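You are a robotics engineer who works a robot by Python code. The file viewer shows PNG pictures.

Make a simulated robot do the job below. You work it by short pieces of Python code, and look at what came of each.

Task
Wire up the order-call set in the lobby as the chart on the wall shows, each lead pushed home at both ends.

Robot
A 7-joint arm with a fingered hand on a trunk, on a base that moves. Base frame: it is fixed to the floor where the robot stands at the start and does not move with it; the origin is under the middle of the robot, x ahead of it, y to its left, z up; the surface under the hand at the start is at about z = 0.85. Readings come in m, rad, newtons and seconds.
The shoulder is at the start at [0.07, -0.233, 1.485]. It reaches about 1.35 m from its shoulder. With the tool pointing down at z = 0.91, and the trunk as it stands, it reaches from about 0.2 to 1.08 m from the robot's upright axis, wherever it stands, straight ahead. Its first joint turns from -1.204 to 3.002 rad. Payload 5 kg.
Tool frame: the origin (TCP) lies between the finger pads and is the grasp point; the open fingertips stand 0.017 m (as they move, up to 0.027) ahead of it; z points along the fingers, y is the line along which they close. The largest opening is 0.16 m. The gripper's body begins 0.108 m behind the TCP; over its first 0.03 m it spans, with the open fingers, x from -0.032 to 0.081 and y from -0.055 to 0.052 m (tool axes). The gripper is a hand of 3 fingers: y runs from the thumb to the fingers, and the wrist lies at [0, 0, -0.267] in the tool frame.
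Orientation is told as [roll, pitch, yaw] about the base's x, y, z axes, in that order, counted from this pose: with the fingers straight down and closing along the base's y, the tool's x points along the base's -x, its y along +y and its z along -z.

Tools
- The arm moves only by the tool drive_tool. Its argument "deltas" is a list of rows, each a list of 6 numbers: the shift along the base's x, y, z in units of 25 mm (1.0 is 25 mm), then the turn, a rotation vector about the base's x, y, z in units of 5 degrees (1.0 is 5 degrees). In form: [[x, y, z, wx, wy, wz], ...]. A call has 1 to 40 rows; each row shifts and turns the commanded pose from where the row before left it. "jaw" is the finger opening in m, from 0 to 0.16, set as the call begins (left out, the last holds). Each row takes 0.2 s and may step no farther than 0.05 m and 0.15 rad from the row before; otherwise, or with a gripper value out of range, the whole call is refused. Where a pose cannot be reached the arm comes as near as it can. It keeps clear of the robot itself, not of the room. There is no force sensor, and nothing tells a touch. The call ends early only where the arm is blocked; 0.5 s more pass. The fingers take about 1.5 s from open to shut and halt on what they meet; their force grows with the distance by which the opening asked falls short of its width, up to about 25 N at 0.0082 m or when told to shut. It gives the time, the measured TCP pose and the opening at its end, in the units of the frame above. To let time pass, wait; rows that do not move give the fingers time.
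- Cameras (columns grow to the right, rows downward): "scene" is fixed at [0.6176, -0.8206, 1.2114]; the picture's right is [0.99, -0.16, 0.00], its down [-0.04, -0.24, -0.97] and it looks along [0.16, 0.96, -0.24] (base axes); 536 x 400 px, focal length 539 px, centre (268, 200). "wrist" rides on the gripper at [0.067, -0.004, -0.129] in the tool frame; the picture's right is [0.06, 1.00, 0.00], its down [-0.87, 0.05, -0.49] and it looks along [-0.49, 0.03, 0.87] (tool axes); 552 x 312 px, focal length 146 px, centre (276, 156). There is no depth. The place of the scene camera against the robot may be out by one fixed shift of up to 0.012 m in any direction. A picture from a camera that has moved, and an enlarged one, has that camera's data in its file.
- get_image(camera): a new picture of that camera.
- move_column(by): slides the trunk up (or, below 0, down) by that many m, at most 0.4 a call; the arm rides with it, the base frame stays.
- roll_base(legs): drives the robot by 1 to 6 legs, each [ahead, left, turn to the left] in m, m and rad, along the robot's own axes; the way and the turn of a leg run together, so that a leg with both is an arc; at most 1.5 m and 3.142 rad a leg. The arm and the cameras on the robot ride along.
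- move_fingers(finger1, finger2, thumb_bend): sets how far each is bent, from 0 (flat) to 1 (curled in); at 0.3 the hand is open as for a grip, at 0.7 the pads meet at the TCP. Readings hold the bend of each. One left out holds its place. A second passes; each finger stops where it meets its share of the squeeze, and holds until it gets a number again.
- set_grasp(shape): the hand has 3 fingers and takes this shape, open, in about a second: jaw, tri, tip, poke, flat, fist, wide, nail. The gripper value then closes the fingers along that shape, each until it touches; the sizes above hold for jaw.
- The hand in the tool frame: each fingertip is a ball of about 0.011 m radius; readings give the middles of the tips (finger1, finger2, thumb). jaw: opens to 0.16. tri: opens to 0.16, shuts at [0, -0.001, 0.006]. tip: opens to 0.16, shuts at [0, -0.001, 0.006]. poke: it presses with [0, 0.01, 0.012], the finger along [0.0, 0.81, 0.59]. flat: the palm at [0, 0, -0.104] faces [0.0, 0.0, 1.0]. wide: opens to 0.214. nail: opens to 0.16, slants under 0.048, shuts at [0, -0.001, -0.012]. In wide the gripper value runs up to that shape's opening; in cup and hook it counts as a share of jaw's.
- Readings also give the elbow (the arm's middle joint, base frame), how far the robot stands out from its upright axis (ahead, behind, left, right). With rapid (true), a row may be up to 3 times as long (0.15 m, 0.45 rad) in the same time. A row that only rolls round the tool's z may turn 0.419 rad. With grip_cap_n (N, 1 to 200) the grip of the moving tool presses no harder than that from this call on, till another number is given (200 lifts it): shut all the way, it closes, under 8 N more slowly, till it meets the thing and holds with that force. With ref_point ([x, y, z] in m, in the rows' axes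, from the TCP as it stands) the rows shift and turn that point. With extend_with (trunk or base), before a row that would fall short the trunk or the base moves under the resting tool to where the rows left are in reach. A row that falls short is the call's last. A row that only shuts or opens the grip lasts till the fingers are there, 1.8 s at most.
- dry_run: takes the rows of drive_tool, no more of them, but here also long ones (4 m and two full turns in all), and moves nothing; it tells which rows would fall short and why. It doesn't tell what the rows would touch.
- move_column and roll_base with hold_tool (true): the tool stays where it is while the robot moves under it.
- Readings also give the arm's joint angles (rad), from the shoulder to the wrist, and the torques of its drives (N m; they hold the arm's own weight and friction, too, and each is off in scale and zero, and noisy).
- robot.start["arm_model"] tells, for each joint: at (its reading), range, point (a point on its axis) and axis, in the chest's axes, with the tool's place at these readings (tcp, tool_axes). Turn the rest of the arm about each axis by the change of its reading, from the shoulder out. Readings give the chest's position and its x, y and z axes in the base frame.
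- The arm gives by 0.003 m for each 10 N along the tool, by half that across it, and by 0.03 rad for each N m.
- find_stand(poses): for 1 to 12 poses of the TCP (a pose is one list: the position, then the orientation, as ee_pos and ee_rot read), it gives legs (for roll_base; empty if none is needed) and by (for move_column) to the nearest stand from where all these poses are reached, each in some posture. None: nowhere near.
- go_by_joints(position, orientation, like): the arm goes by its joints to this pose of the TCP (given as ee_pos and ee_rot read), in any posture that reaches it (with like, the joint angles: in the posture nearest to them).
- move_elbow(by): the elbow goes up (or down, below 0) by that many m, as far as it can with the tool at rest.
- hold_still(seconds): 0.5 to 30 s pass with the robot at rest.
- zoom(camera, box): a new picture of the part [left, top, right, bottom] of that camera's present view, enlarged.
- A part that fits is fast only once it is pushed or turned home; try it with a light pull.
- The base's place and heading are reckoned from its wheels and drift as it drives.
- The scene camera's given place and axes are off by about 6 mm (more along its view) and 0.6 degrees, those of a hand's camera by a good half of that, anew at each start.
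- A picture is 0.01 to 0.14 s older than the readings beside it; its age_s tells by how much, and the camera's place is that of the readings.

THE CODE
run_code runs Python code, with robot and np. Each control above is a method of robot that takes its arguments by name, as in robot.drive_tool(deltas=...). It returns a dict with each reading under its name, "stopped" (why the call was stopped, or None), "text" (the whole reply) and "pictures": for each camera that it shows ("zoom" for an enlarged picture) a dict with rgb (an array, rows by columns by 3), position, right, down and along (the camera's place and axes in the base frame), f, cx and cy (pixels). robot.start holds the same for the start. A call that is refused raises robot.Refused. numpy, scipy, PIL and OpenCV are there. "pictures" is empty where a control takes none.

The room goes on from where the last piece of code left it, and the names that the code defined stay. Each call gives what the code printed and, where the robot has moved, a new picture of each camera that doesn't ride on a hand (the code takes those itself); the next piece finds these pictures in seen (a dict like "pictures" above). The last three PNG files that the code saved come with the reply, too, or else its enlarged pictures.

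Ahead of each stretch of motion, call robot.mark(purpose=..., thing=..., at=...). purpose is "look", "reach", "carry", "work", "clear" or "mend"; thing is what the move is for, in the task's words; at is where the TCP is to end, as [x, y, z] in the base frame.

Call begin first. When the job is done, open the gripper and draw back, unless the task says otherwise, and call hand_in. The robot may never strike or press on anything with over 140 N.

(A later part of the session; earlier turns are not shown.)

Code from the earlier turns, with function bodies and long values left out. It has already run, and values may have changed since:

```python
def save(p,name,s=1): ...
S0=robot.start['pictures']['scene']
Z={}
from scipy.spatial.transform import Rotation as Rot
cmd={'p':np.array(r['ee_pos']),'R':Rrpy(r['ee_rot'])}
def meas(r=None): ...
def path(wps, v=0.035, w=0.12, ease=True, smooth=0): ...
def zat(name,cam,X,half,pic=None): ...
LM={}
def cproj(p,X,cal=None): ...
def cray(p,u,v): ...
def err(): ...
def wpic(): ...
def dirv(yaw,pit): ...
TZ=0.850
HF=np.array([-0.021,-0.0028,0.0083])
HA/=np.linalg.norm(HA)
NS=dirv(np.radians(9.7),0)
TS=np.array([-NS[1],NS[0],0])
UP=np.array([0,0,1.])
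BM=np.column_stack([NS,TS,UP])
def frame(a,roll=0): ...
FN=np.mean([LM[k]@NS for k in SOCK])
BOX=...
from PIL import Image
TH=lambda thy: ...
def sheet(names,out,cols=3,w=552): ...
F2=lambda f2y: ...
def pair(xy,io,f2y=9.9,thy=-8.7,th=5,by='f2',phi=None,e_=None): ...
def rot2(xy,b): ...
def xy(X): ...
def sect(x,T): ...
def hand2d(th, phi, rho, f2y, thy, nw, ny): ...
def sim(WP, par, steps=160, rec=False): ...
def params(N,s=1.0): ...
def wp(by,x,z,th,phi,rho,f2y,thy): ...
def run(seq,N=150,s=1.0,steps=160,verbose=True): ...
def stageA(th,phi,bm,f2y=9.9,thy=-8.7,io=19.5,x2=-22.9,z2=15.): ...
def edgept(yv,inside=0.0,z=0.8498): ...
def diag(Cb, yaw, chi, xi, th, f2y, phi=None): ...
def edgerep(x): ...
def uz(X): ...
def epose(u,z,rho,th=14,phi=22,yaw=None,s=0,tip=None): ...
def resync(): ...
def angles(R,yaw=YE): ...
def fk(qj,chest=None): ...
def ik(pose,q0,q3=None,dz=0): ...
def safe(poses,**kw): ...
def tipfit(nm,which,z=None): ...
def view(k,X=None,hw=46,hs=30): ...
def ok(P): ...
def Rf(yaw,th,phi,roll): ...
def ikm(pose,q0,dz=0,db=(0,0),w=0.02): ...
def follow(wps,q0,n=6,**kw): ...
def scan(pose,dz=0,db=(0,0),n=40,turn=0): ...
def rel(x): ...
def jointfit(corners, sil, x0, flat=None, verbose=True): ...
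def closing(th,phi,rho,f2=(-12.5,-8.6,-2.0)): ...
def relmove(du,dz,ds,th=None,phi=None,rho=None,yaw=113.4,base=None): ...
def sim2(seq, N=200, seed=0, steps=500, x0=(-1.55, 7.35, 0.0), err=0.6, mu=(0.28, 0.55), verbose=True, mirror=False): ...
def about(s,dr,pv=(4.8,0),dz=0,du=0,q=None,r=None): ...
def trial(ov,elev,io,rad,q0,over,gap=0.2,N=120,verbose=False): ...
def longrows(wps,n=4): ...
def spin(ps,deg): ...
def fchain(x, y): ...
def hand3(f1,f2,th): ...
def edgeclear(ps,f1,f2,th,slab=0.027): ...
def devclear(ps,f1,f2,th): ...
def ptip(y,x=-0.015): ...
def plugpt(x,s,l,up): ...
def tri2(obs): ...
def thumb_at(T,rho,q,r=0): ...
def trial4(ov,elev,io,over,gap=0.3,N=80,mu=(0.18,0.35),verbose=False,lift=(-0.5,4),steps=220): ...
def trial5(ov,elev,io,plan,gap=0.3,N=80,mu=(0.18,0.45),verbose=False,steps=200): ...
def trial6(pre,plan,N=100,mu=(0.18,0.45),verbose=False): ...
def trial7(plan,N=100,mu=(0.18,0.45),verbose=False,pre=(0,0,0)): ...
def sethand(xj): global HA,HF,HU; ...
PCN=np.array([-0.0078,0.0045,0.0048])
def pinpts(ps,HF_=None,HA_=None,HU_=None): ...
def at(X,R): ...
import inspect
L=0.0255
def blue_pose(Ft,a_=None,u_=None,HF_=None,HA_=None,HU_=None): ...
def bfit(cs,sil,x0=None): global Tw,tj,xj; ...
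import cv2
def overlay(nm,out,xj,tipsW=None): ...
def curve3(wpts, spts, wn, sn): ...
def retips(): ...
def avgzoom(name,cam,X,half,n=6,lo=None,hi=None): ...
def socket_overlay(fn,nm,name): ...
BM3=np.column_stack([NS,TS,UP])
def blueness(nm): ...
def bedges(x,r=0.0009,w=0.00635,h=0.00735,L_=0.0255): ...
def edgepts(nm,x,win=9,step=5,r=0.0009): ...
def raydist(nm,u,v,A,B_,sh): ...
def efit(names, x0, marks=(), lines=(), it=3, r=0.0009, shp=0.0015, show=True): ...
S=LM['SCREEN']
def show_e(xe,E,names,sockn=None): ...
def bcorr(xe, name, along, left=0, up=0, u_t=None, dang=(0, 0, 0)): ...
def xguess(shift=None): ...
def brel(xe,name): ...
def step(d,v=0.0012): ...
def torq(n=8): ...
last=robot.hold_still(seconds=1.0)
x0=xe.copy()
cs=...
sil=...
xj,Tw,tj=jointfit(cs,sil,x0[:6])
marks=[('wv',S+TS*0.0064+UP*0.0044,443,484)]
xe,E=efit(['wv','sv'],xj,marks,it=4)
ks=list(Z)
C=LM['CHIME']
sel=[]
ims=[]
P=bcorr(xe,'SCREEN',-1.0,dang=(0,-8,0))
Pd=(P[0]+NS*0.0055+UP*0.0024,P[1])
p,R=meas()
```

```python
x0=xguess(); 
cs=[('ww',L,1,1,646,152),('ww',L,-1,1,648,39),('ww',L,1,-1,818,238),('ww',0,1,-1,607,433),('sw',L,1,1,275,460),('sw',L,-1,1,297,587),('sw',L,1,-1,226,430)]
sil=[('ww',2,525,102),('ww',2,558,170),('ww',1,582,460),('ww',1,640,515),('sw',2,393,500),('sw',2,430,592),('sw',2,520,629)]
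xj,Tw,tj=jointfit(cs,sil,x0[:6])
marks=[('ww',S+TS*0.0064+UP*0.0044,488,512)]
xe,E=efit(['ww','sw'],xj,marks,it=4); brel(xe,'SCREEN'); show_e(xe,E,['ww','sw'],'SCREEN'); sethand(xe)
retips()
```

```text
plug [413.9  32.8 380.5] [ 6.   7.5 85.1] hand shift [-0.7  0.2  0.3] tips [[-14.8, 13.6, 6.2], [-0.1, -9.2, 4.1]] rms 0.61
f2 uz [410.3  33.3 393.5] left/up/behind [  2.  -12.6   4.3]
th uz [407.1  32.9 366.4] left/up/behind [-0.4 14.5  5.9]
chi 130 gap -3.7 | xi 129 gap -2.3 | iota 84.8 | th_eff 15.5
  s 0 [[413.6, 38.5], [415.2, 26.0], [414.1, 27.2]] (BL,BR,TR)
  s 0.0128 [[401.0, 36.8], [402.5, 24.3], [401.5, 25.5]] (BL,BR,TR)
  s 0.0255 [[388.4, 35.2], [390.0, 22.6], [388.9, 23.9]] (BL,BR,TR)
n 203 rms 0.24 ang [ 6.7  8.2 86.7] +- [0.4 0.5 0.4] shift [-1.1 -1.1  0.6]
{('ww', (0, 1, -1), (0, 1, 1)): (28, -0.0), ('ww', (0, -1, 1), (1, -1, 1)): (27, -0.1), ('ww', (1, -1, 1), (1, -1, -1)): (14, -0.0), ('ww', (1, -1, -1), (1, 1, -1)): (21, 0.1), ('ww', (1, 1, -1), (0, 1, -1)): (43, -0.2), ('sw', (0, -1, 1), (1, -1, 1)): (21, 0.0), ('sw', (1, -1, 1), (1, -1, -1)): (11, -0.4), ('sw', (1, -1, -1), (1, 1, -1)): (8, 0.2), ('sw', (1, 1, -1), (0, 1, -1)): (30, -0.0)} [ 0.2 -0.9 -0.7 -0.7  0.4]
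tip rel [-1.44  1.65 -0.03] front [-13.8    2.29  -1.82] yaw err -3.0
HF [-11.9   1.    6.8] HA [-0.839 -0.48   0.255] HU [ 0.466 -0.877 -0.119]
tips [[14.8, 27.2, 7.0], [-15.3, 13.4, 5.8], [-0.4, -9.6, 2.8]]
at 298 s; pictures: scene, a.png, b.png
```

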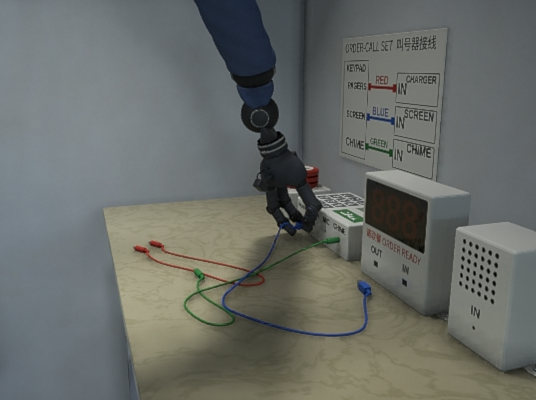

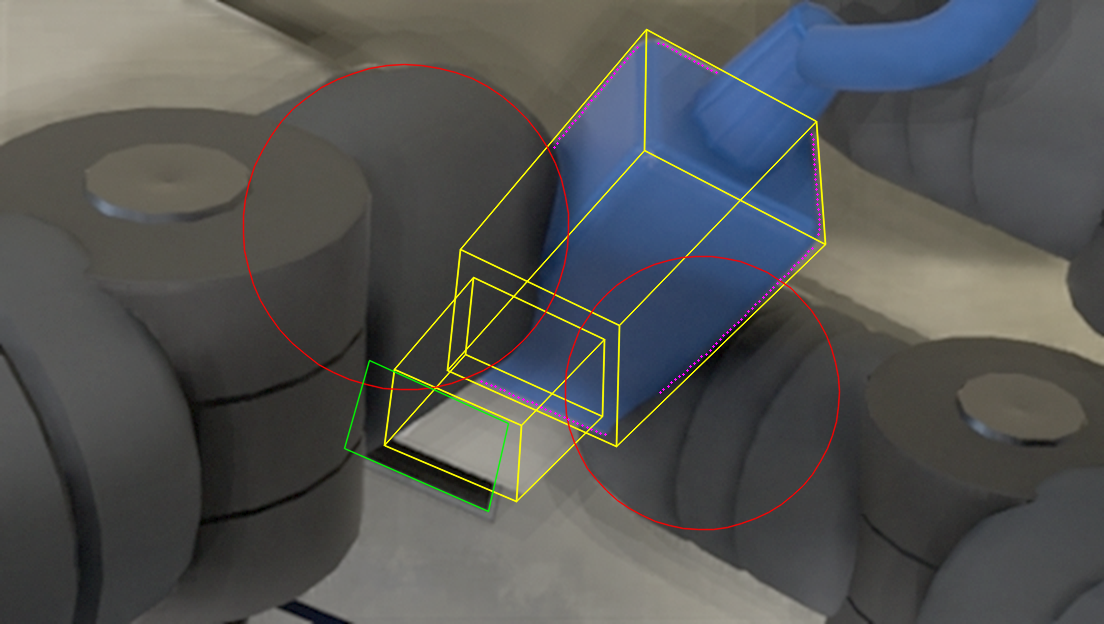

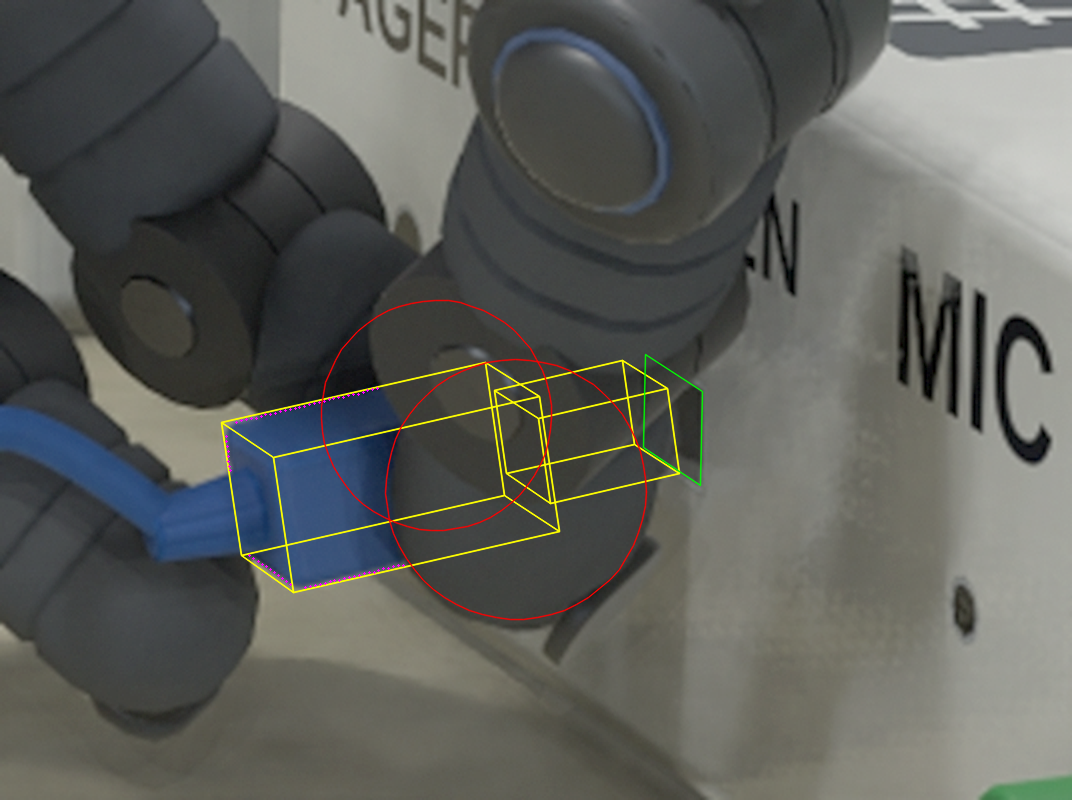

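```python
P=bcorr(xe,'SCREEN',-0.8,up=0.2,dang=(0,-7.5,-1.5)); print(angles(P[1],9.7),np.round((P[0]-cmd['p'])@BM3*1000,1))
P2=(P[0]+NS*0.003+UP*0.0003,P[1]); P3=(P[0]+NS*0.0055+UP*0.0016,P[1]); print(devclear((P3[0]+err()+xe[6:9],P3[1]),27,13.5,-9.5))
robot.mark(purpose='work',thing='blue lead plug into keypad SCREEN',at=[float(v) for v in P3[0]])
r=safe(path([P,P2,P3],v=0.001,w=0.02)); print(np.round(last['fingertips'],4),torq())
p,R=meas(); view('x',p+R@(HF-HA*0.006),hw=40,hs=22)
try:
    x0=xguess(); x0[4]-=0.05; xe2,E=efit(['wx','sx'],x0,it=4,show=False); brel(xe2,'SCREEN')
except Exception as ex: print(ex)
```

```text
[22.3485 29.2167  7.2202] [ 0.9 -2.5  0.1]
{'keypad': (-0.1, 'thN'), 'top': (7.6, 'f1N')}
err mm [-2.7  1.4 -0.1] deg [0.04 0.12 0.29]
[[ 0.0155  0.0262  0.0057]
 [-0.0151  0.0129  0.0059]
 [-0.0003 -0.0118  0.0057]] [61.28  2.89 14.11 -8.13  1.24 -1.8   0.21]
f2 [410.7  35.4 398.5] th [418.   33.6 353.4] [  6.8923 -63.1566 -22.3509] [ 1.52 -0.11 -2.13  1.2  -0.78 -0.18  0.7 ]
n 100 rms 0.21 ang [10.7  2.2 91.9] +- [1.6 0.7 0.5] shift [ 0.2 -0.2 -0.5]
tip rel [ 3.55  2.74 -0.77] front [-8.94  2.52 -1.25] yaw err 1.0
at 300 s; pictures: scene, wx.png, sx.png
```

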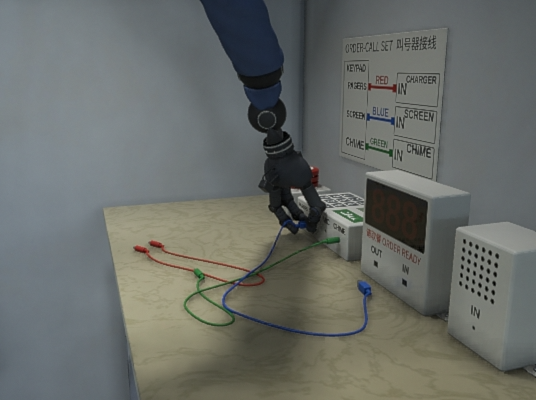

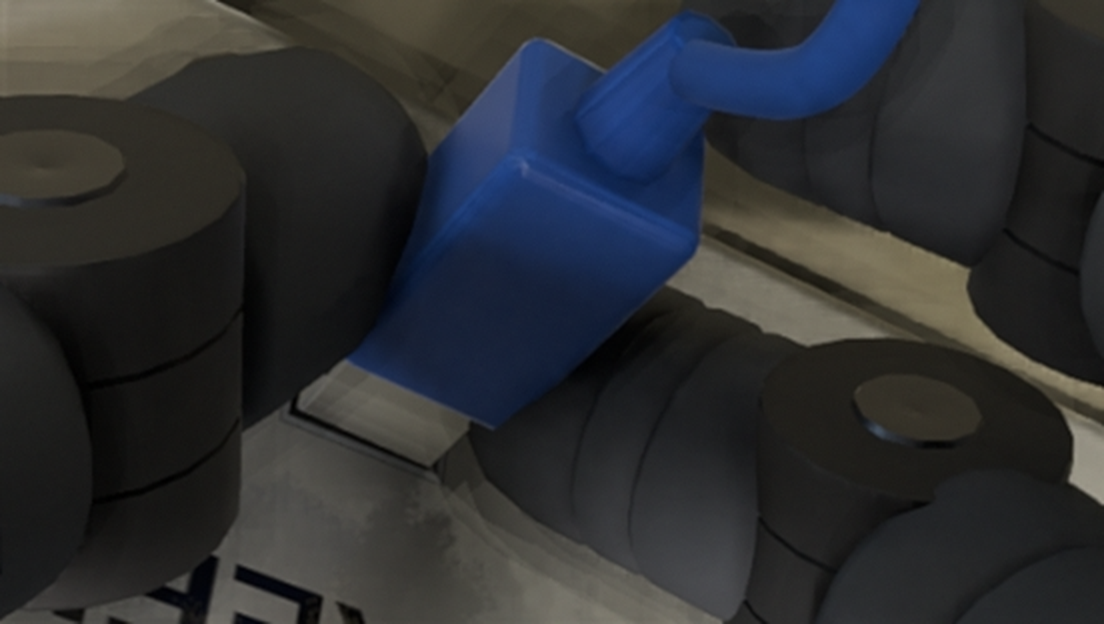

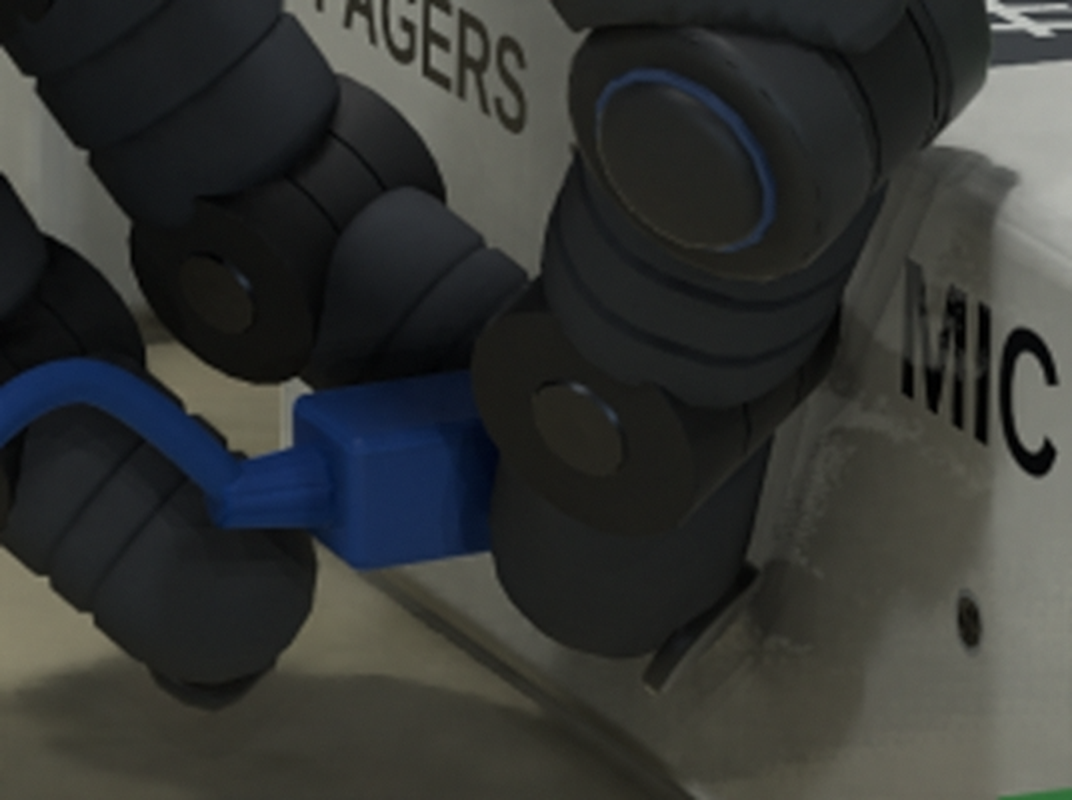

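```python
x0=xguess(); x0[4]=0.03
cs=[('wx',L,1,1,518,160),('wx',L,-1,1,534,38),('wx',L,1,-1,698,248),('wx',0,1,-1,495,429),('wx',0,1,1,347,359),('sx',L,1,1,351,442),('sx',L,-1,1,355,569),('sx',L,1,-1,294,399)]
sil=[('wx',2,395,85),('wx',2,427,155),('wx',1,475,460),('wx',1,540,520),('sx',2,492,530),('sx',2,530,620),('sx',2,620,658)]
xj,Tw,tj=jointfit(cs,sil,x0[:6])
marks=[('wx',S+TS*0.0064+UP*0.0044,434,472),('wx',S-TS*0.0064+UP*0.0044,290,413)]
xe,E=efit(['wx','sx'],xj,marks,it=4); brel(xe,'SCREEN'); show_e(xe,E,['wx','sx'],'SCREEN'); sethand(xe)
avgzoom('wy','wrist',S+UP*0.003,14,n=4,lo=0,hi=100)
```

```text
plug [417.8  34.8 377.6] [ 9.9  1.9 90.8] hand shift [-0.6  0.4  1.1] tips [[-14.7, 10.3, 5.9], [-0.2, -14.5, 7.4]] rms 0.98
f2 uz [414.1  37.1 390.5] left/up/behind [  2.2 -13.    3.5]
th uz [414.4  31.9 362.2] left/up/behind [-2.6 15.4  3.6]
chi 126 gap -3.5 | xi 115 gap -2.7 | iota 80.3 | th_eff 20.3
  s 0 [[417.6, 41.3], [418.0, 28.6], [418.1, 28.4]] (BL,BR,TR)
  s 0.0128 [[404.8, 40.8], [405.2, 28.1], [405.3, 27.9]] (BL,BR,TR)
  s 0.0255 [[392.1, 40.4], [392.5, 27.7], [392.6, 27.5]] (BL,BR,TR)
n 225 rms 0.20 ang [10.   2.2 91.9] +- [0.4 0.3 0.4] shift [-0.4  0.6  0.4]
{('wx', (1, -1, 1), (1, -1, -1)): (14, -0.0), ('wx', (1, -1, -1), (1, 1, -1)): (22, 0.2), ('wx', (1, 1, -1), (0, 1, -1)): (43, -0.2), ('wx', (0, 1, -1), (0, 1, 1)): (33, -0.0), ('wx', (0, -1, 1), (1, -1, 1)): (31, -0.1), ('sx', (0, -1, 1), (1, -1, 1)): (27, -0.0), ('sx', (1, -1, 1), (1, -1, -1)): (14, -0.3), ('sx', (1, -1, -1), (1, 1, -1)): (8, 0.1), ('sx', (1, 1, -1), (0, 1, -1)): (33, -0.0)} [ 0.6 -0.4 -0.2 -0.6 -0.2  0.4  0.3]
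tip rel [ 3.23  0.14 -0.05] front [-9.26  0.07 -0.53] yaw err 0.3
HF [-10.6  -2.7   6.8] HA [-0.822 -0.454  0.343] HU [ 0.454 -0.887 -0.086]
at 300 s; pictures: a.png, b.png, wy.png
```

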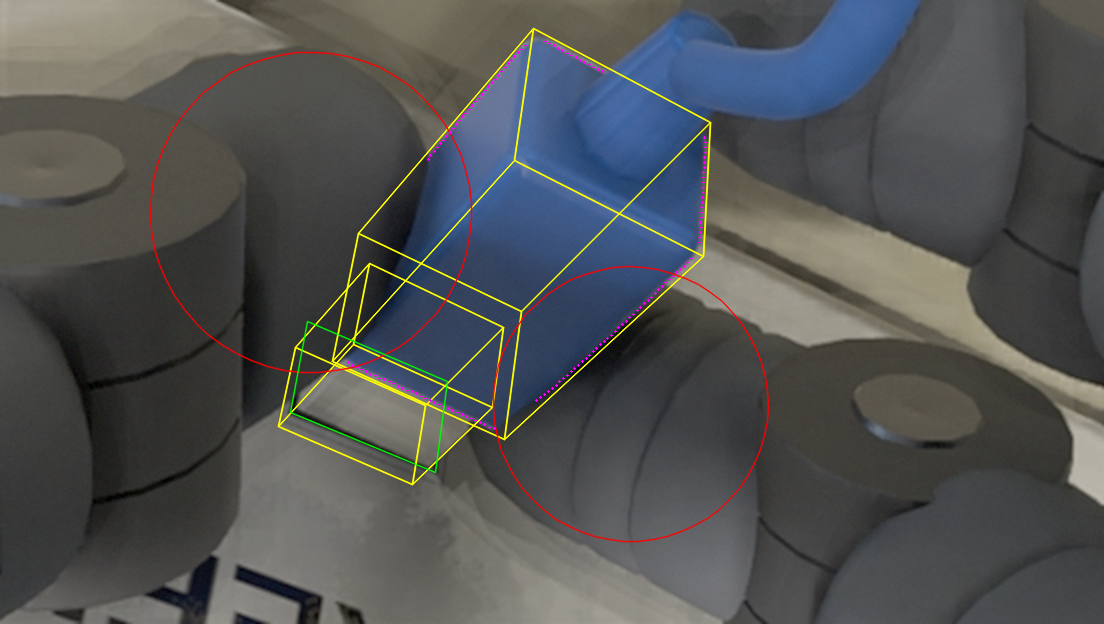

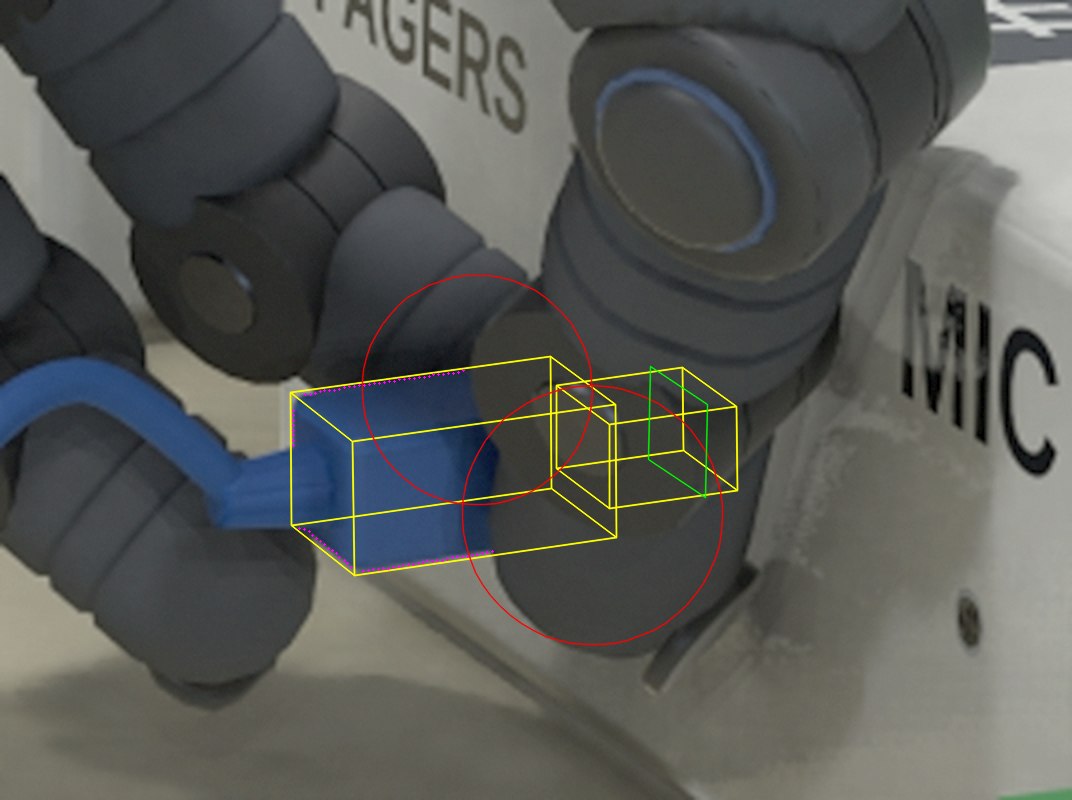

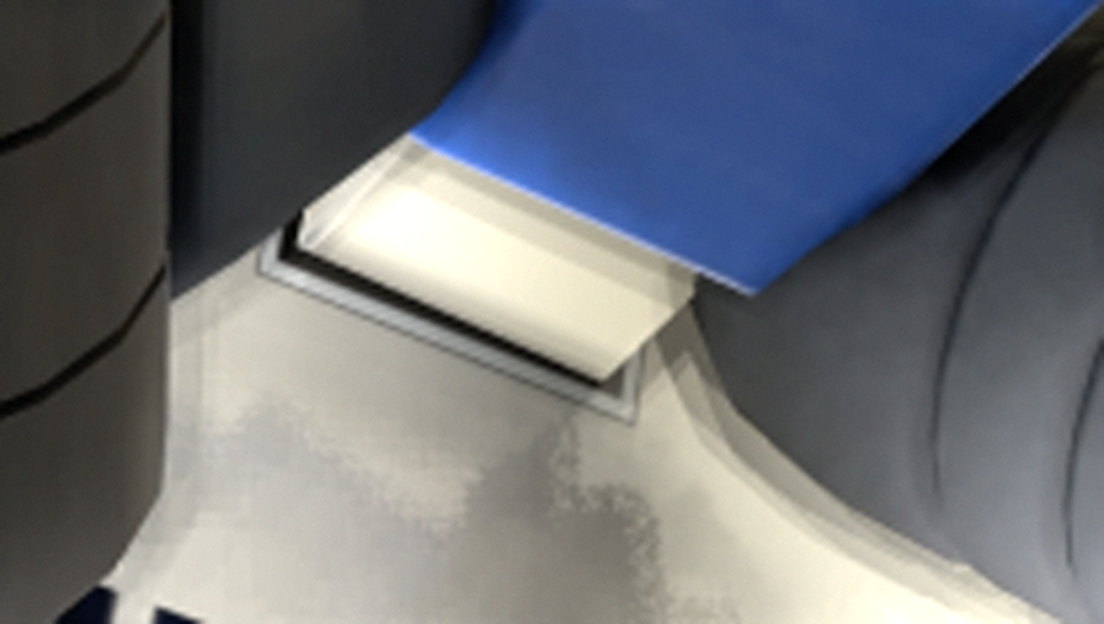

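```python
def jac():
    q=np.array(last['joint angles']); ch=(np.array(last['chest position']),np.array(last['chest axes']).T); p0=fk(q,ch)[0]
    return np.array([(fk(q+1e-4*np.eye(7)[i],ch)[0]-p0)/1e-4 for i in range(7)])
J=jac(); print(np.round(J@BM3,3))
sig=np.array([1.5,1.5,0.8,1.0,0.25,0.2,0.15])
def force(T,Tf):
    d=np.array(T)-np.array(Tf); A=(J@BM3)/sig[:,None]; f=np.linalg.lstsq(A,d/sig,rcond=None)[0]; return np.round(f,1),np.round(np.sqrt(np.diag(np.linalg.inv(A.T@A))),1)
Tw_=[57.61,-0.73,14.03,-2.62,1.09,-0.56,-0.02]; Tx=[61.28,2.89,14.11,-8.13,1.24,-1.8,0.21]; Tu=[61.61,0.86,15.54,-4.38,1.41,-1.43,0.25]; Tb=[58.32,0.46,15.52,-2.33,1.83,-0.89,0.29]; Tv=[58.95,-0.37,15.37,-4.47,1.32,-0.94,0.22]
print(force(Tx,Tw_),force(Tu,Tb),force(Tu,Tv),force(Tv,Tb))
p,R=meas()
avgzoom('sy','scene',S-TS*0.02-UP*0.008,14,n=4,lo=0,hi=120)
for uv in((757,570),(655,692)):
    o,D=cray('sx',*uv); t=(FN-o@NS)/(D@NS); X=o+D*t; print(np.round(R.T@(X-p-xe[6:9])*1000,1),np.round((X-S)@BM3*1000,1))
```

```text
[[ 0.582 -0.099  0.806]
 [ 0.358 -0.907 -0.025]
 [ 0.051  0.546  0.412]
 [-0.592  0.31  -0.14 ]
 [ 0.113  0.326  0.089]
 [-0.231  0.103 -0.084]
 [-0.     0.    -0.   ]]
(array([ 5.2, -1.5,  0.7]), array([1.2, 0.7, 1.9])) (array([ 0.4, -2.1,  3.1]), array([1.2, 0.7, 1.9])) (array([ 0.7, -0.7,  2.1]), array([1.2, 0.7, 1.9])) (array([-0.3, -1.3,  1. ]), array([1.2, 0.7, 1.9]))
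[ -7.9 -21.7  15.6] [  0.5 -16.9  -8.3]
[-10.7  -0.8  34.7] [  0.5   5.1 -26.3]
at 300 s; pictures: sy.png
```

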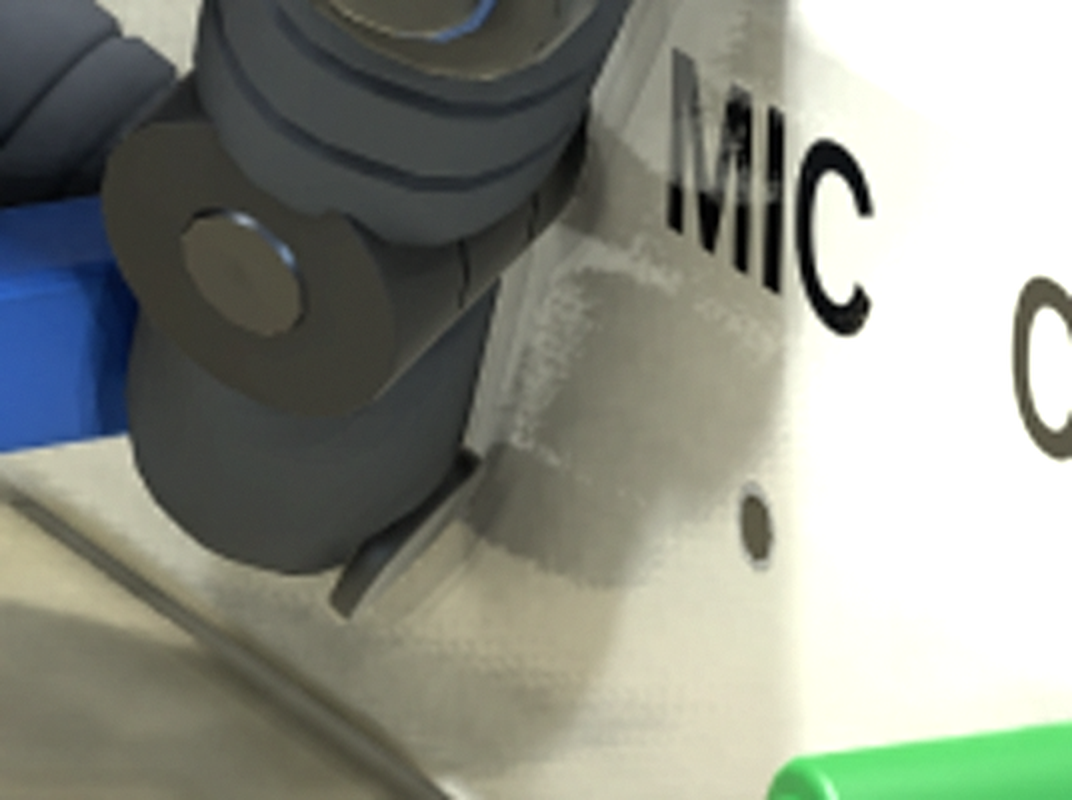

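```python
KC=NS*FN+TS*0.221+UP*0.92
zat('skc','scene',KC-UP*0.03,30,S0); pw=wpic(); save(pw,'w_full.png',2); zat('wkc','wrist',KC-UP*0.02,60,pw)
for nm in('skc','wkc'): print(nm,np.round(cproj(Z[nm],KC)),np.round(cproj(Z[nm],KC-UP*0.07)))
def hand4(f1,f2,th):
    nm,P,rad=hand3(f1,f2,th); keep=[i for i,k in enumerate(nm) if k not in('th1','th2')]; nm=[nm[i] for i in keep]; P=list(P[keep]); rad=list(rad[keep])
    k1=np.array([0,th-13,-17.]); k2=np.array([0,-53+(th+12)*0.5,-50.])
    for f in np.linspace(0,1,5):
        nm.append('th1'); P.append((np.array([0,th,5.])*(1-f)+k1*f)/1000); rad.append(0.0116+0.001*f)
        nm.append('th2'); P.append((k1*(1-f)+k2*f)/1000); rad.append(0.0126+0.002*f)
    for nme,c,r_,hl in(('thK1',k1,10.5,13),('thK2',k2,13.5,16)):
        for sx in(-hl,hl):
            for t in np.linspace(0,6.283,16,endpoint=False): nm.append(nme); P.append((c+[sx,r_*np.cos(t),r_*np.sin(t)])/1000); rad.append(0)
    return nm,np.array(P),np.array(rad)
def clear4(ps,f1=27,f2=12,th=-11):
    nm,P,rad=hand4(f1,f2,th); Qw=ps[0]+P@ps[1].T; Q=Qw@BM; best={}
    for k,(lo,hi) in BOX.items():
        dd=np.linalg.norm(np.maximum(np.maximum(np.array(lo)-Q,Q-np.array(hi)),0),axis=1)-rad
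        for g in set(nm):
            m=min(d for d,n_ in zip(dd,nm) if n_==g)
            if m<0.008: best[k+':'+g]=round(float(m*1000),1)
    dd=Qw[:,2]-TZ-rad; j=dd.argmin(); best['top']=(round(float(dd[j]*1000),1),nm[j]); return best
print('now',clear4((meas()[0]+xe[6:9],meas()[1])))
for dz in(0.004,0.007,0.010):
  for gap in(0.004,-0.009):
    Ft=NS*(FN-0.0036)+TS*(0.221+gap+0.0255)+UP*(0.92-dz); P=blue_pose(Ft,TS,NS); print(dz,gap,angles(P[1],99.7),clear4(P))
print(ok(longrows([step((-30,0,0)),(P[0]-NS*0.06+UP*0.01,P[1]),P])))
```

```text
skc [519. 219.] [513. 727.]
wkc [562. 468.] [496.  12.]
now {'keypad:th1': 3.6, 'keypad:thN': 1.4, 'keypad:f2N': 1.8, 'keypad:f2a': 2.8, 'keypad:thK1': 0.9, 'keypad:th2': 3.8, 'keypad:th3': 7.1, 'top': (7.2, 'f1N')}
0.004 0.004 [20.0843 28.9003  5.2375] {'keypad:f1a': 7.7, 'top': (39.2, 'f1N')}
0.004 -0.009 [20.0843 28.9003  5.2375] {'keypad:th1': -1.4, 'keypad:thK1': 0.5, 'keypad:th2': 4.5, 'keypad:f1a': 7.7, 'top': (39.2, 'f1N')}
0.007 0.004 [20.0843 28.9003  5.2375] {'keypad:f1a': 7.7, 'top': (36.2, 'f1N')}
0.007 -0.009 [20.0843 28.9003  5.2375] {'keypad:th1': -2.0, 'keypad:thK1': 0.0, 'keypad:th2': 2.1, 'keypad:f1a': 7.7, 'top': (36.2, 'f1N')}
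0.01 0.004 [20.0843 28.9003  5.2375] {'keypad:thK1': 7.5, 'keypad:f1a': 7.7, 'top': (33.2, 'f1N')}
0.01 -0.009 [20.0843 28.9003  5.2375] {'keypad:th1': -2.2, 'keypad:thK1': 0.0, 'keypad:th2': -0.1, 'keypad:f1a': 7.7, 'top': (33.2, 'f1N')}
OK
at 300 s; pictures: scene, skc.png, w_full.png, wkc.png
```

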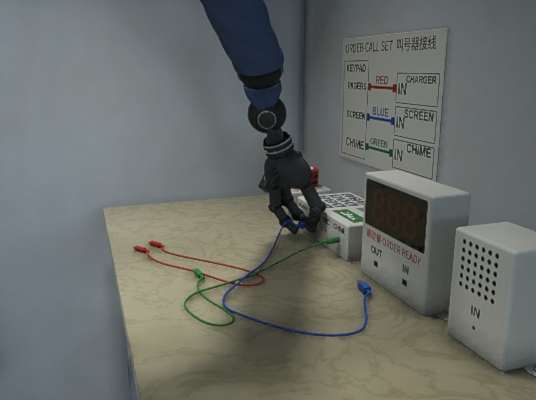

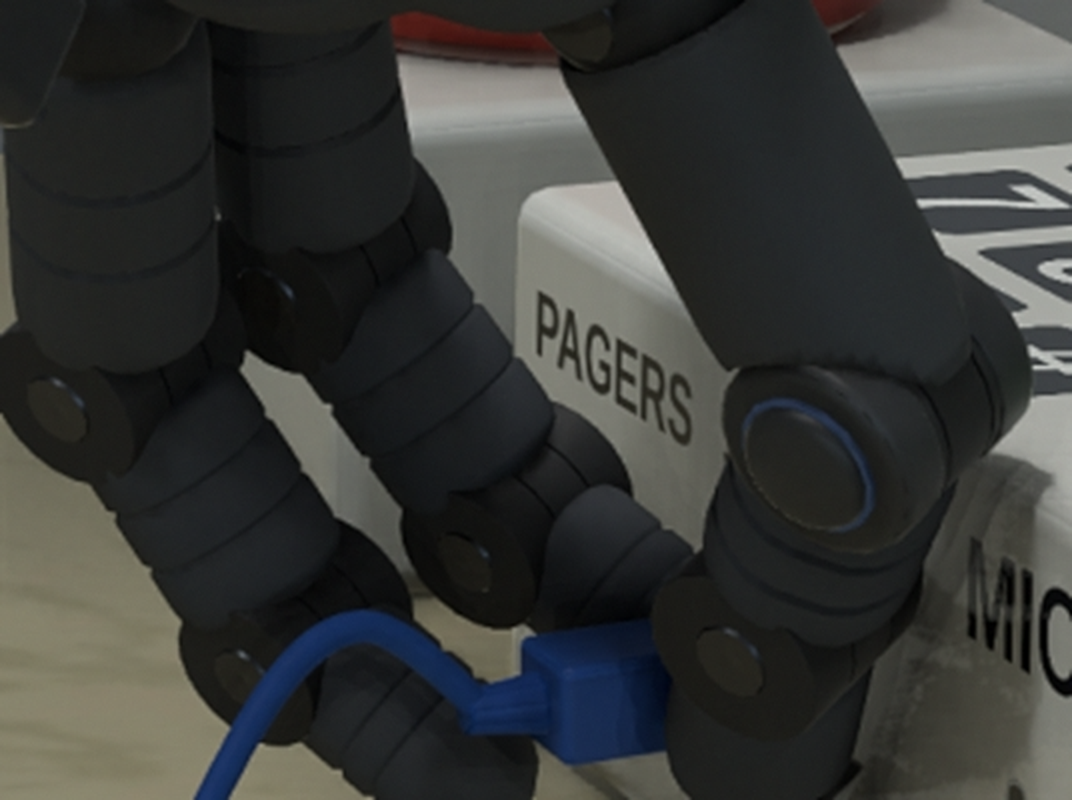

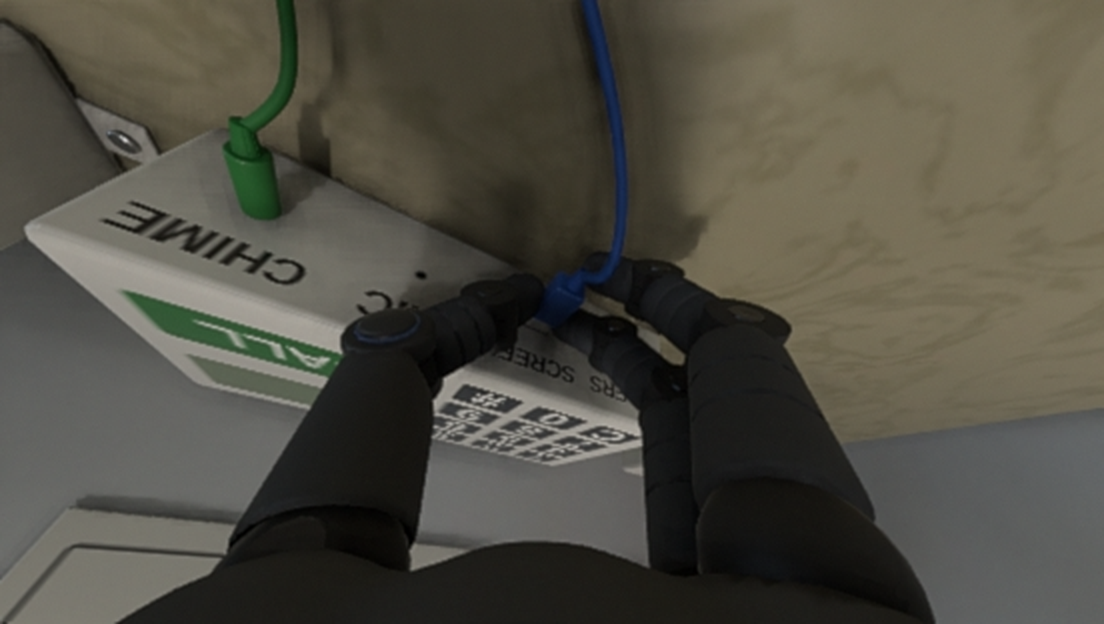

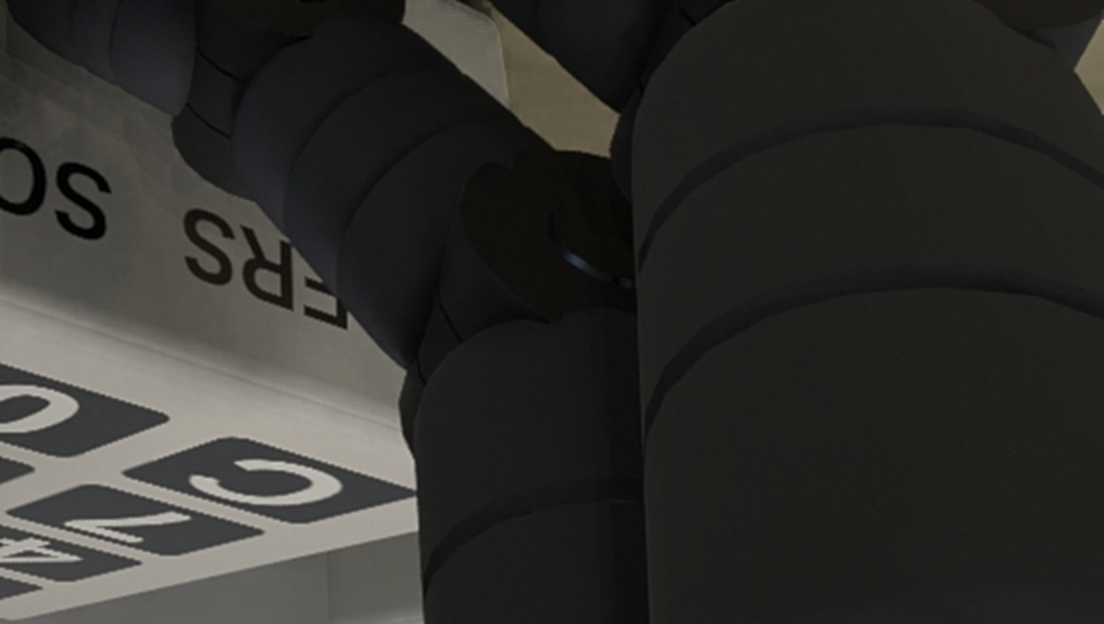

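```python
BOX['keypad']=([FN,-0.036,0.85],[FN+0.12,0.2215,0.924]); BOX['charger']=([FN,0.284,0.85],[FN+0.12,0.402,0.924])
def anchor_pose(gap,off,psi=105,pit=-3,z=0.917):
    a_=dirv(np.radians(psi),np.radians(pit)); n_,u_=frame(a_,np.pi/2)
    rear=NS*(FN-off)+TS*(0.2215+gap)+UP*z
    return blue_pose(rear+a_*0.0255,a_,u_)
for psi in(100,105,110):
    for gap in(-0.007,-0.010):
        P=anchor_pose(gap,0.0036,psi); print(psi,gap,angles(P[1],psi),clear4(P))
PA=anchor_pose(0.006,0.0045)
X0=cmd['p']+cmd['R']@PCN; R0=cmd['R'].copy(); XA=PA[0]+PA[1]@PCN; rv=Rot.from_matrix(PA[1]@R0.T).as_rotvec()
def rr(f): return Rot.from_rotvec(rv*f).as_matrix()@R0
wps=[at(X0-NS*0.012,R0),at(X0-NS*0.035+UP*0.012+TS*0.008,rr(0.08)),at(X0-NS*0.058+UP*0.03+TS*0.045,rr(0.4)),at(XA-NS*0.062+UP*0.006-TS*0.02,rr(0.8)),at(XA-NS*0.035+UP*0.003+TS*0.001,rr(1)),at(XA-NS*0.010,rr(1)),PA]
PP=path(wps,v=0.009,w=0.085,smooth=1); print(len(PP),ok(PP[:40]))
for q in PP[::2]: print(clear4(q))
```

```text
100 -0.007 [17.0966 28.6139  5.1461] {'keypad:th1': 0.7, 'keypad:thK1': 1.1, 'keypad:th2': 5.0, 'keypad:f1a': 7.7, 'top': (40.8, 'f1N')}
100 -0.01 [17.0966 28.6139  5.1461] {'keypad:th1': -2.3, 'keypad:thK1': 0.0, 'keypad:th2': 3.0, 'keypad:f1a': 7.7, 'top': (40.8, 'f1N')}
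105 -0.007 [17.0966 28.6139  5.1461] {'keypad:th1': 2.2, 'keypad:thK1': 2.6, 'keypad:th2': 6.6, 'keypad:f1a': 6.7, 'top': (40.8, 'f1N')}
105 -0.01 [17.0966 28.6139  5.1461] {'keypad:th1': -0.8, 'keypad:thK1': 1.0, 'keypad:th2': 4.4, 'keypad:f1a': 6.7, 'top': (40.8, 'f1N')}
110 -0.007 [17.0966 28.6139  5.1461] {'keypad:th1': 3.1, 'keypad:thK1': 4.6, 'keypad:f1a': 5.7, 'top': (40.8, 'f1N')}
110 -0.01 [17.0966 28.6139  5.1461] {'keypad:th1': 0.1, 'keypad:thK1': 1.8, 'keypad:th2': 5.8, 'keypad:f1a': 5.7, 'top': (40.8, 'f1N')}
29 would fall short: row 25, 26, 27, 29 (row 25: joint 2 at its end (1 is at the shoulder); short by 0.008 m and 
{'keypad:th1': 3.9, 'keypad:thN': 1.7, 'keypad:f2N': 1.9, 'keypad:thK2': 6.1, 'keypad:f2a': 2.9, 'keypad:thK1': 1.4, 'keypad:th2': 4.2, 'keypad:th3': 6.1, 'top': (6.8, 'f1N')}
{'top': (9.7, 'f1N')}
{'top': (17.4, 'f1N')}
{'top': (23.7, 'f1N')}
{'top': (29.4, 'f1N')}
{'top': (35.1, 'f1N')}
{'top': (38.7, 'f1N')}
{'top': (40.8, 'f1N')}
{'top': (43.0, 'f1N')}
{'top': (45.2, 'f1N')}
{'top': (45.4, 'f1N')}
{'top': (44.3, 'f1N')}
{'top': (42.7, 'f1N')}
{'top': (41.0, 'f1N')}
{'keypad:f1a': 7.6, 'top': (40.8, 'f1N')}
at 300 s; pictures: scene
```

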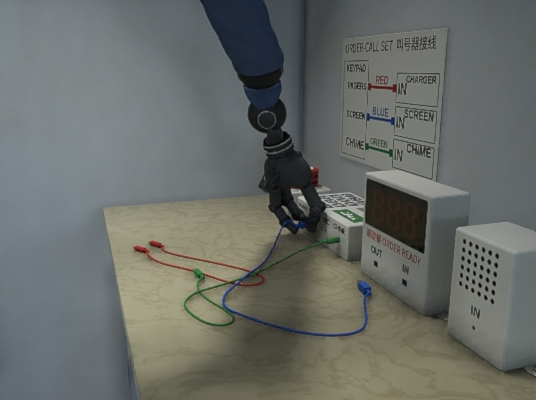

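```python
def anchor_pose(gap,off,psi=105,pit=-3,z=0.917,roll=0,ts=0.2215):
    a_=dirv(np.radians(psi),np.radians(pit)); n_,u_=frame(a_,np.pi/2+np.radians(roll))
    rear=NS*(FN-off)+TS*(ts+gap)+UP*z
    return blue_pose(rear+a_*0.0255,a_,u_)
def anchor_path(PA):
    X0=cmd['p']+cmd['R']@PCN; R0=cmd['R'].copy(); XA=PA[0]+PA[1]@PCN; rv=Rot.from_matrix(PA[1]@R0.T).as_rotvec()
    rr=lambda f: Rot.from_rotvec(rv*f).as_matrix()@R0
    wps=[at(X0-NS*0.012,R0),at(X0-NS*0.035+UP*0.012+TS*0.008,rr(0.08)),at(X0-NS*0.055+UP*0.03+TS*0.045,rr(0.4)),at(XA-NS*0.060+UP*0.006-TS*0.02,rr(0.8)),at(XA-NS*0.035+UP*0.003+TS*0.001,rr(1)),at(XA-NS*0.010,rr(1)),PA]
    return path(wps,v=0.009,w=0.085,smooth=1)
for psi,pit,roll in((105,0,0),(105,3,0),(105,0,-6),(103,0,-10),(100,0,0),(105,3,-6)):
    PA=anchor_pose(0.006,0.0045,psi,pit,roll=roll); PP=anchor_path(PA); q,el=ik(PA,np.array(last['joint angles']),-0.3)
    print(psi,pit,roll,ok(PP),np.round(q,2),clear4(anchor_pose(-0.009,0.0036,psi,pit,roll=roll)))
```

```text
105 0 0 would fall short: row 26, 27, 28 (row 26: joint 2 at its end (1 is at the shoulder); short by 0.005 m and 0.0  [ 1.49 -0.38 -2.37  0.61 -0.57  0.77 -0.85] {'keypad:th1': -0.0, 'keypad:thK1': 1.4, 'keypad:th2': 5.1, 'keypad:f1a': 6.8, 'top': (40.2, 'f1N')}
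105 3 0 would fall short: row 29 (row 29: joint 2, 3 at its end (1 is at the shoulder); short by 0.004 m and 0.0 rad;  [ 1.48 -0.36 -2.37  0.61 -0.52  0.8  -0.84] {'keypad:th1': -0.3, 'keypad:thK1': 1.7, 'keypad:th2': 5.2, 'keypad:f1a': 6.8, 'top': (39.7, 'f1N')}
105 0 -6 OK [ 1.45 -0.34 -2.12  0.63 -0.81  0.53 -1.12] {'keypad:th1': -0.0, 'keypad:thK1': 3.4, 'keypad:th2': 7.0, 'keypad:f1a': 5.6, 'top': (38.9, 'f1N')}
103 0 -10 OK [ 1.4  -0.31 -1.91  0.64 -0.95  0.31 -1.26] {'keypad:th1': -0.5, 'keypad:thK1': 4.5, 'keypad:th2': 7.9, 'keypad:f1a': 5.1, 'top': (38.1, 'f1N')}
100 0 0 would fall short: row 27 (row 27: joint 2 at its end (1 is at the shoulder); short by 0.006 m and 0.0 rad; the [ 1.48 -0.36 -2.3   0.62 -0.64  0.71 -0.84] {'keypad:th1': -1.6, 'keypad:thK1': 0.2, 'keypad:th2': 3.8, 'keypad:f1a': 7.7, 'top': (40.2, 'f1N')}
105 3 -6 OK [ 1.45 -0.32 -2.14  0.64 -0.75  0.58 -1.09] {'keypad:th1': -0.3, 'keypad:thK1': 3.5, 'keypad:th2': 7.1, 'keypad:f1a': 5.7, 'top': (38.4, 'f1N')}
at 300 s; pictures: scene
```

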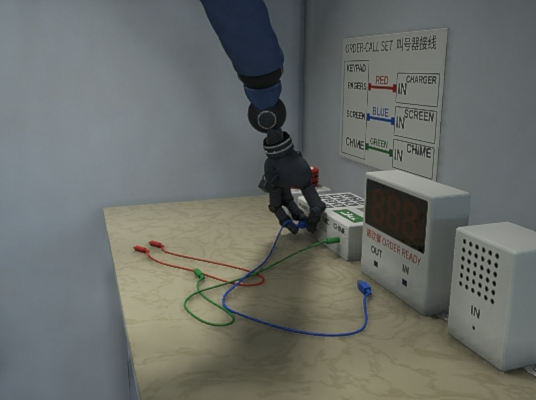

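```python
PA=anchor_pose(0.006,0.0055,105,1,roll=-8); PP=anchor_path(PA)
robot.mark(purpose='mend',thing='blue lead plug (seat it farther forward in the pinch)',at=[float(v) for v in PA[0]])
r=safe(PP); print(np.round(last['fingertips'],4),torq())
p,R=meas(); view('a',p+R@(HF-HA*0.016),hw=44,hs=22)
```

```text
err mm [-0.  -1.7  1.8] deg [16.66  4.03 40.37]
[[ 0.0142  0.0289  0.0067]
 [-0.015   0.0164  0.0069]
 [-0.0008 -0.0082  0.0023]] [59.9  -2.71  9.12 -6.15  1.94  0.29  0.27]
f2 [401.   65.8 479.5] th [428.3  78.  514.1] [30.8925 82.6919 22.8272] [ 1.5  -0.32 -2.19  0.72 -0.71  0.54 -1.01]
at 307 s; pictures: scene, wa.png, sa.png
```

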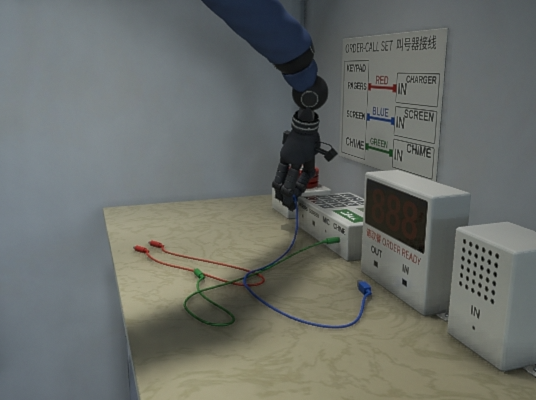

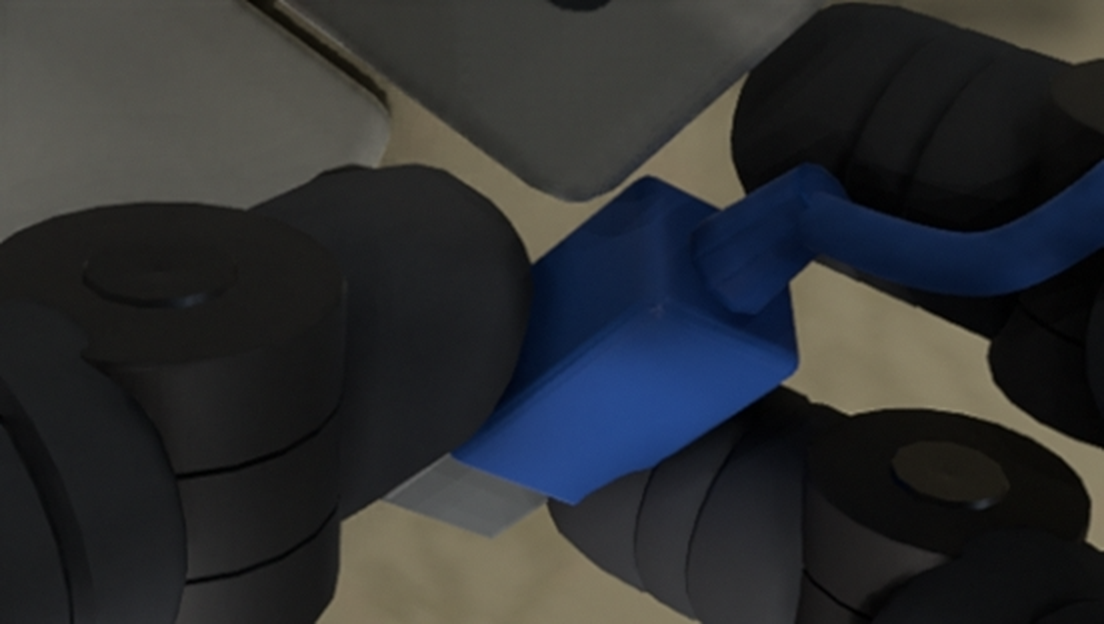

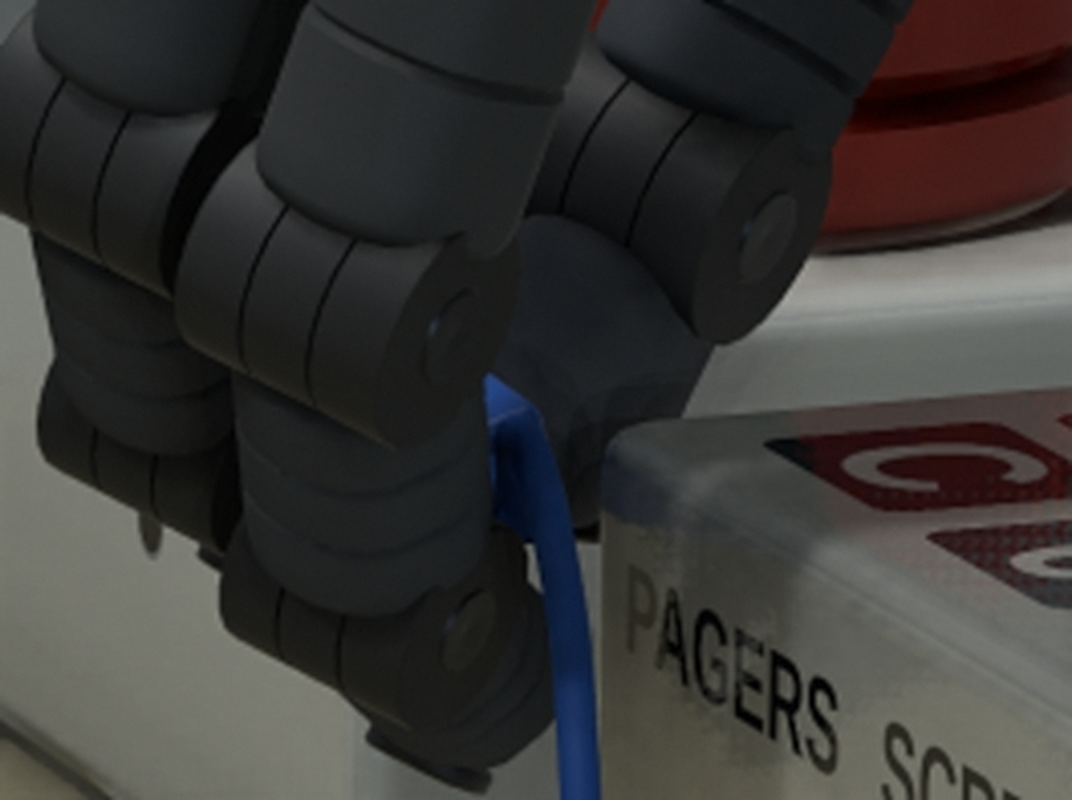

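```python
print(last['text'][:420]); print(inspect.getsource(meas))
p,R=meas(); pw=wpic()
Cw=np.column_stack([pw['right'],pw['down'],pw['along']]); Ct=np.array([[0.06,1,0],[-0.87,0.05,-0.49],[-0.49,0.03,0.87]]).T
Rcam=Rot.from_matrix(Cw@np.linalg.inv(Ct)).as_matrix()
q=np.array(last['joint angles']); pf,Rf,_=fk(q,(np.array(last['chest position']),np.array(last['chest axes']).T))
for nm,A in(('meas',R),('cam',Rcam),('fk',Rf),('PA',PA[1])): print(nm,np.round(np.degrees(Rot.from_matrix(A@cmd['R'].T).as_rotvec()),1),angles(A,105))
print(np.round(cmd['R']@cmd['R'].T,4), pf, p, cmd['p'])
```

```text
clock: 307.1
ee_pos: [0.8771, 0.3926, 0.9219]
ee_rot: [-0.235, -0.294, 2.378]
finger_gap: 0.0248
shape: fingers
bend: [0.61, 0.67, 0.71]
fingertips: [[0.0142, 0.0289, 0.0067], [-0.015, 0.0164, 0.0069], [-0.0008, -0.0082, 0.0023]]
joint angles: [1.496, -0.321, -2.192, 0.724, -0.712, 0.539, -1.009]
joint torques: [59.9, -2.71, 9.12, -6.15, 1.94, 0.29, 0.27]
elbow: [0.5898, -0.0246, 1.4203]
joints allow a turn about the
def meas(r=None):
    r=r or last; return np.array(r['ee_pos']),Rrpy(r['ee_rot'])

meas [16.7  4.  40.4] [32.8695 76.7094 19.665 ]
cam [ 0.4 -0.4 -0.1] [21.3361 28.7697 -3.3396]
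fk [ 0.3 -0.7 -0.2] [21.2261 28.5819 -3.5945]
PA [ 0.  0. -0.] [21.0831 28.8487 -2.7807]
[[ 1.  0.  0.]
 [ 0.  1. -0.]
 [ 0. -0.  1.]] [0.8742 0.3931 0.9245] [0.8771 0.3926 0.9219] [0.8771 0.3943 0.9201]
at 307 s; pictures: none, as the robot has not moved
```

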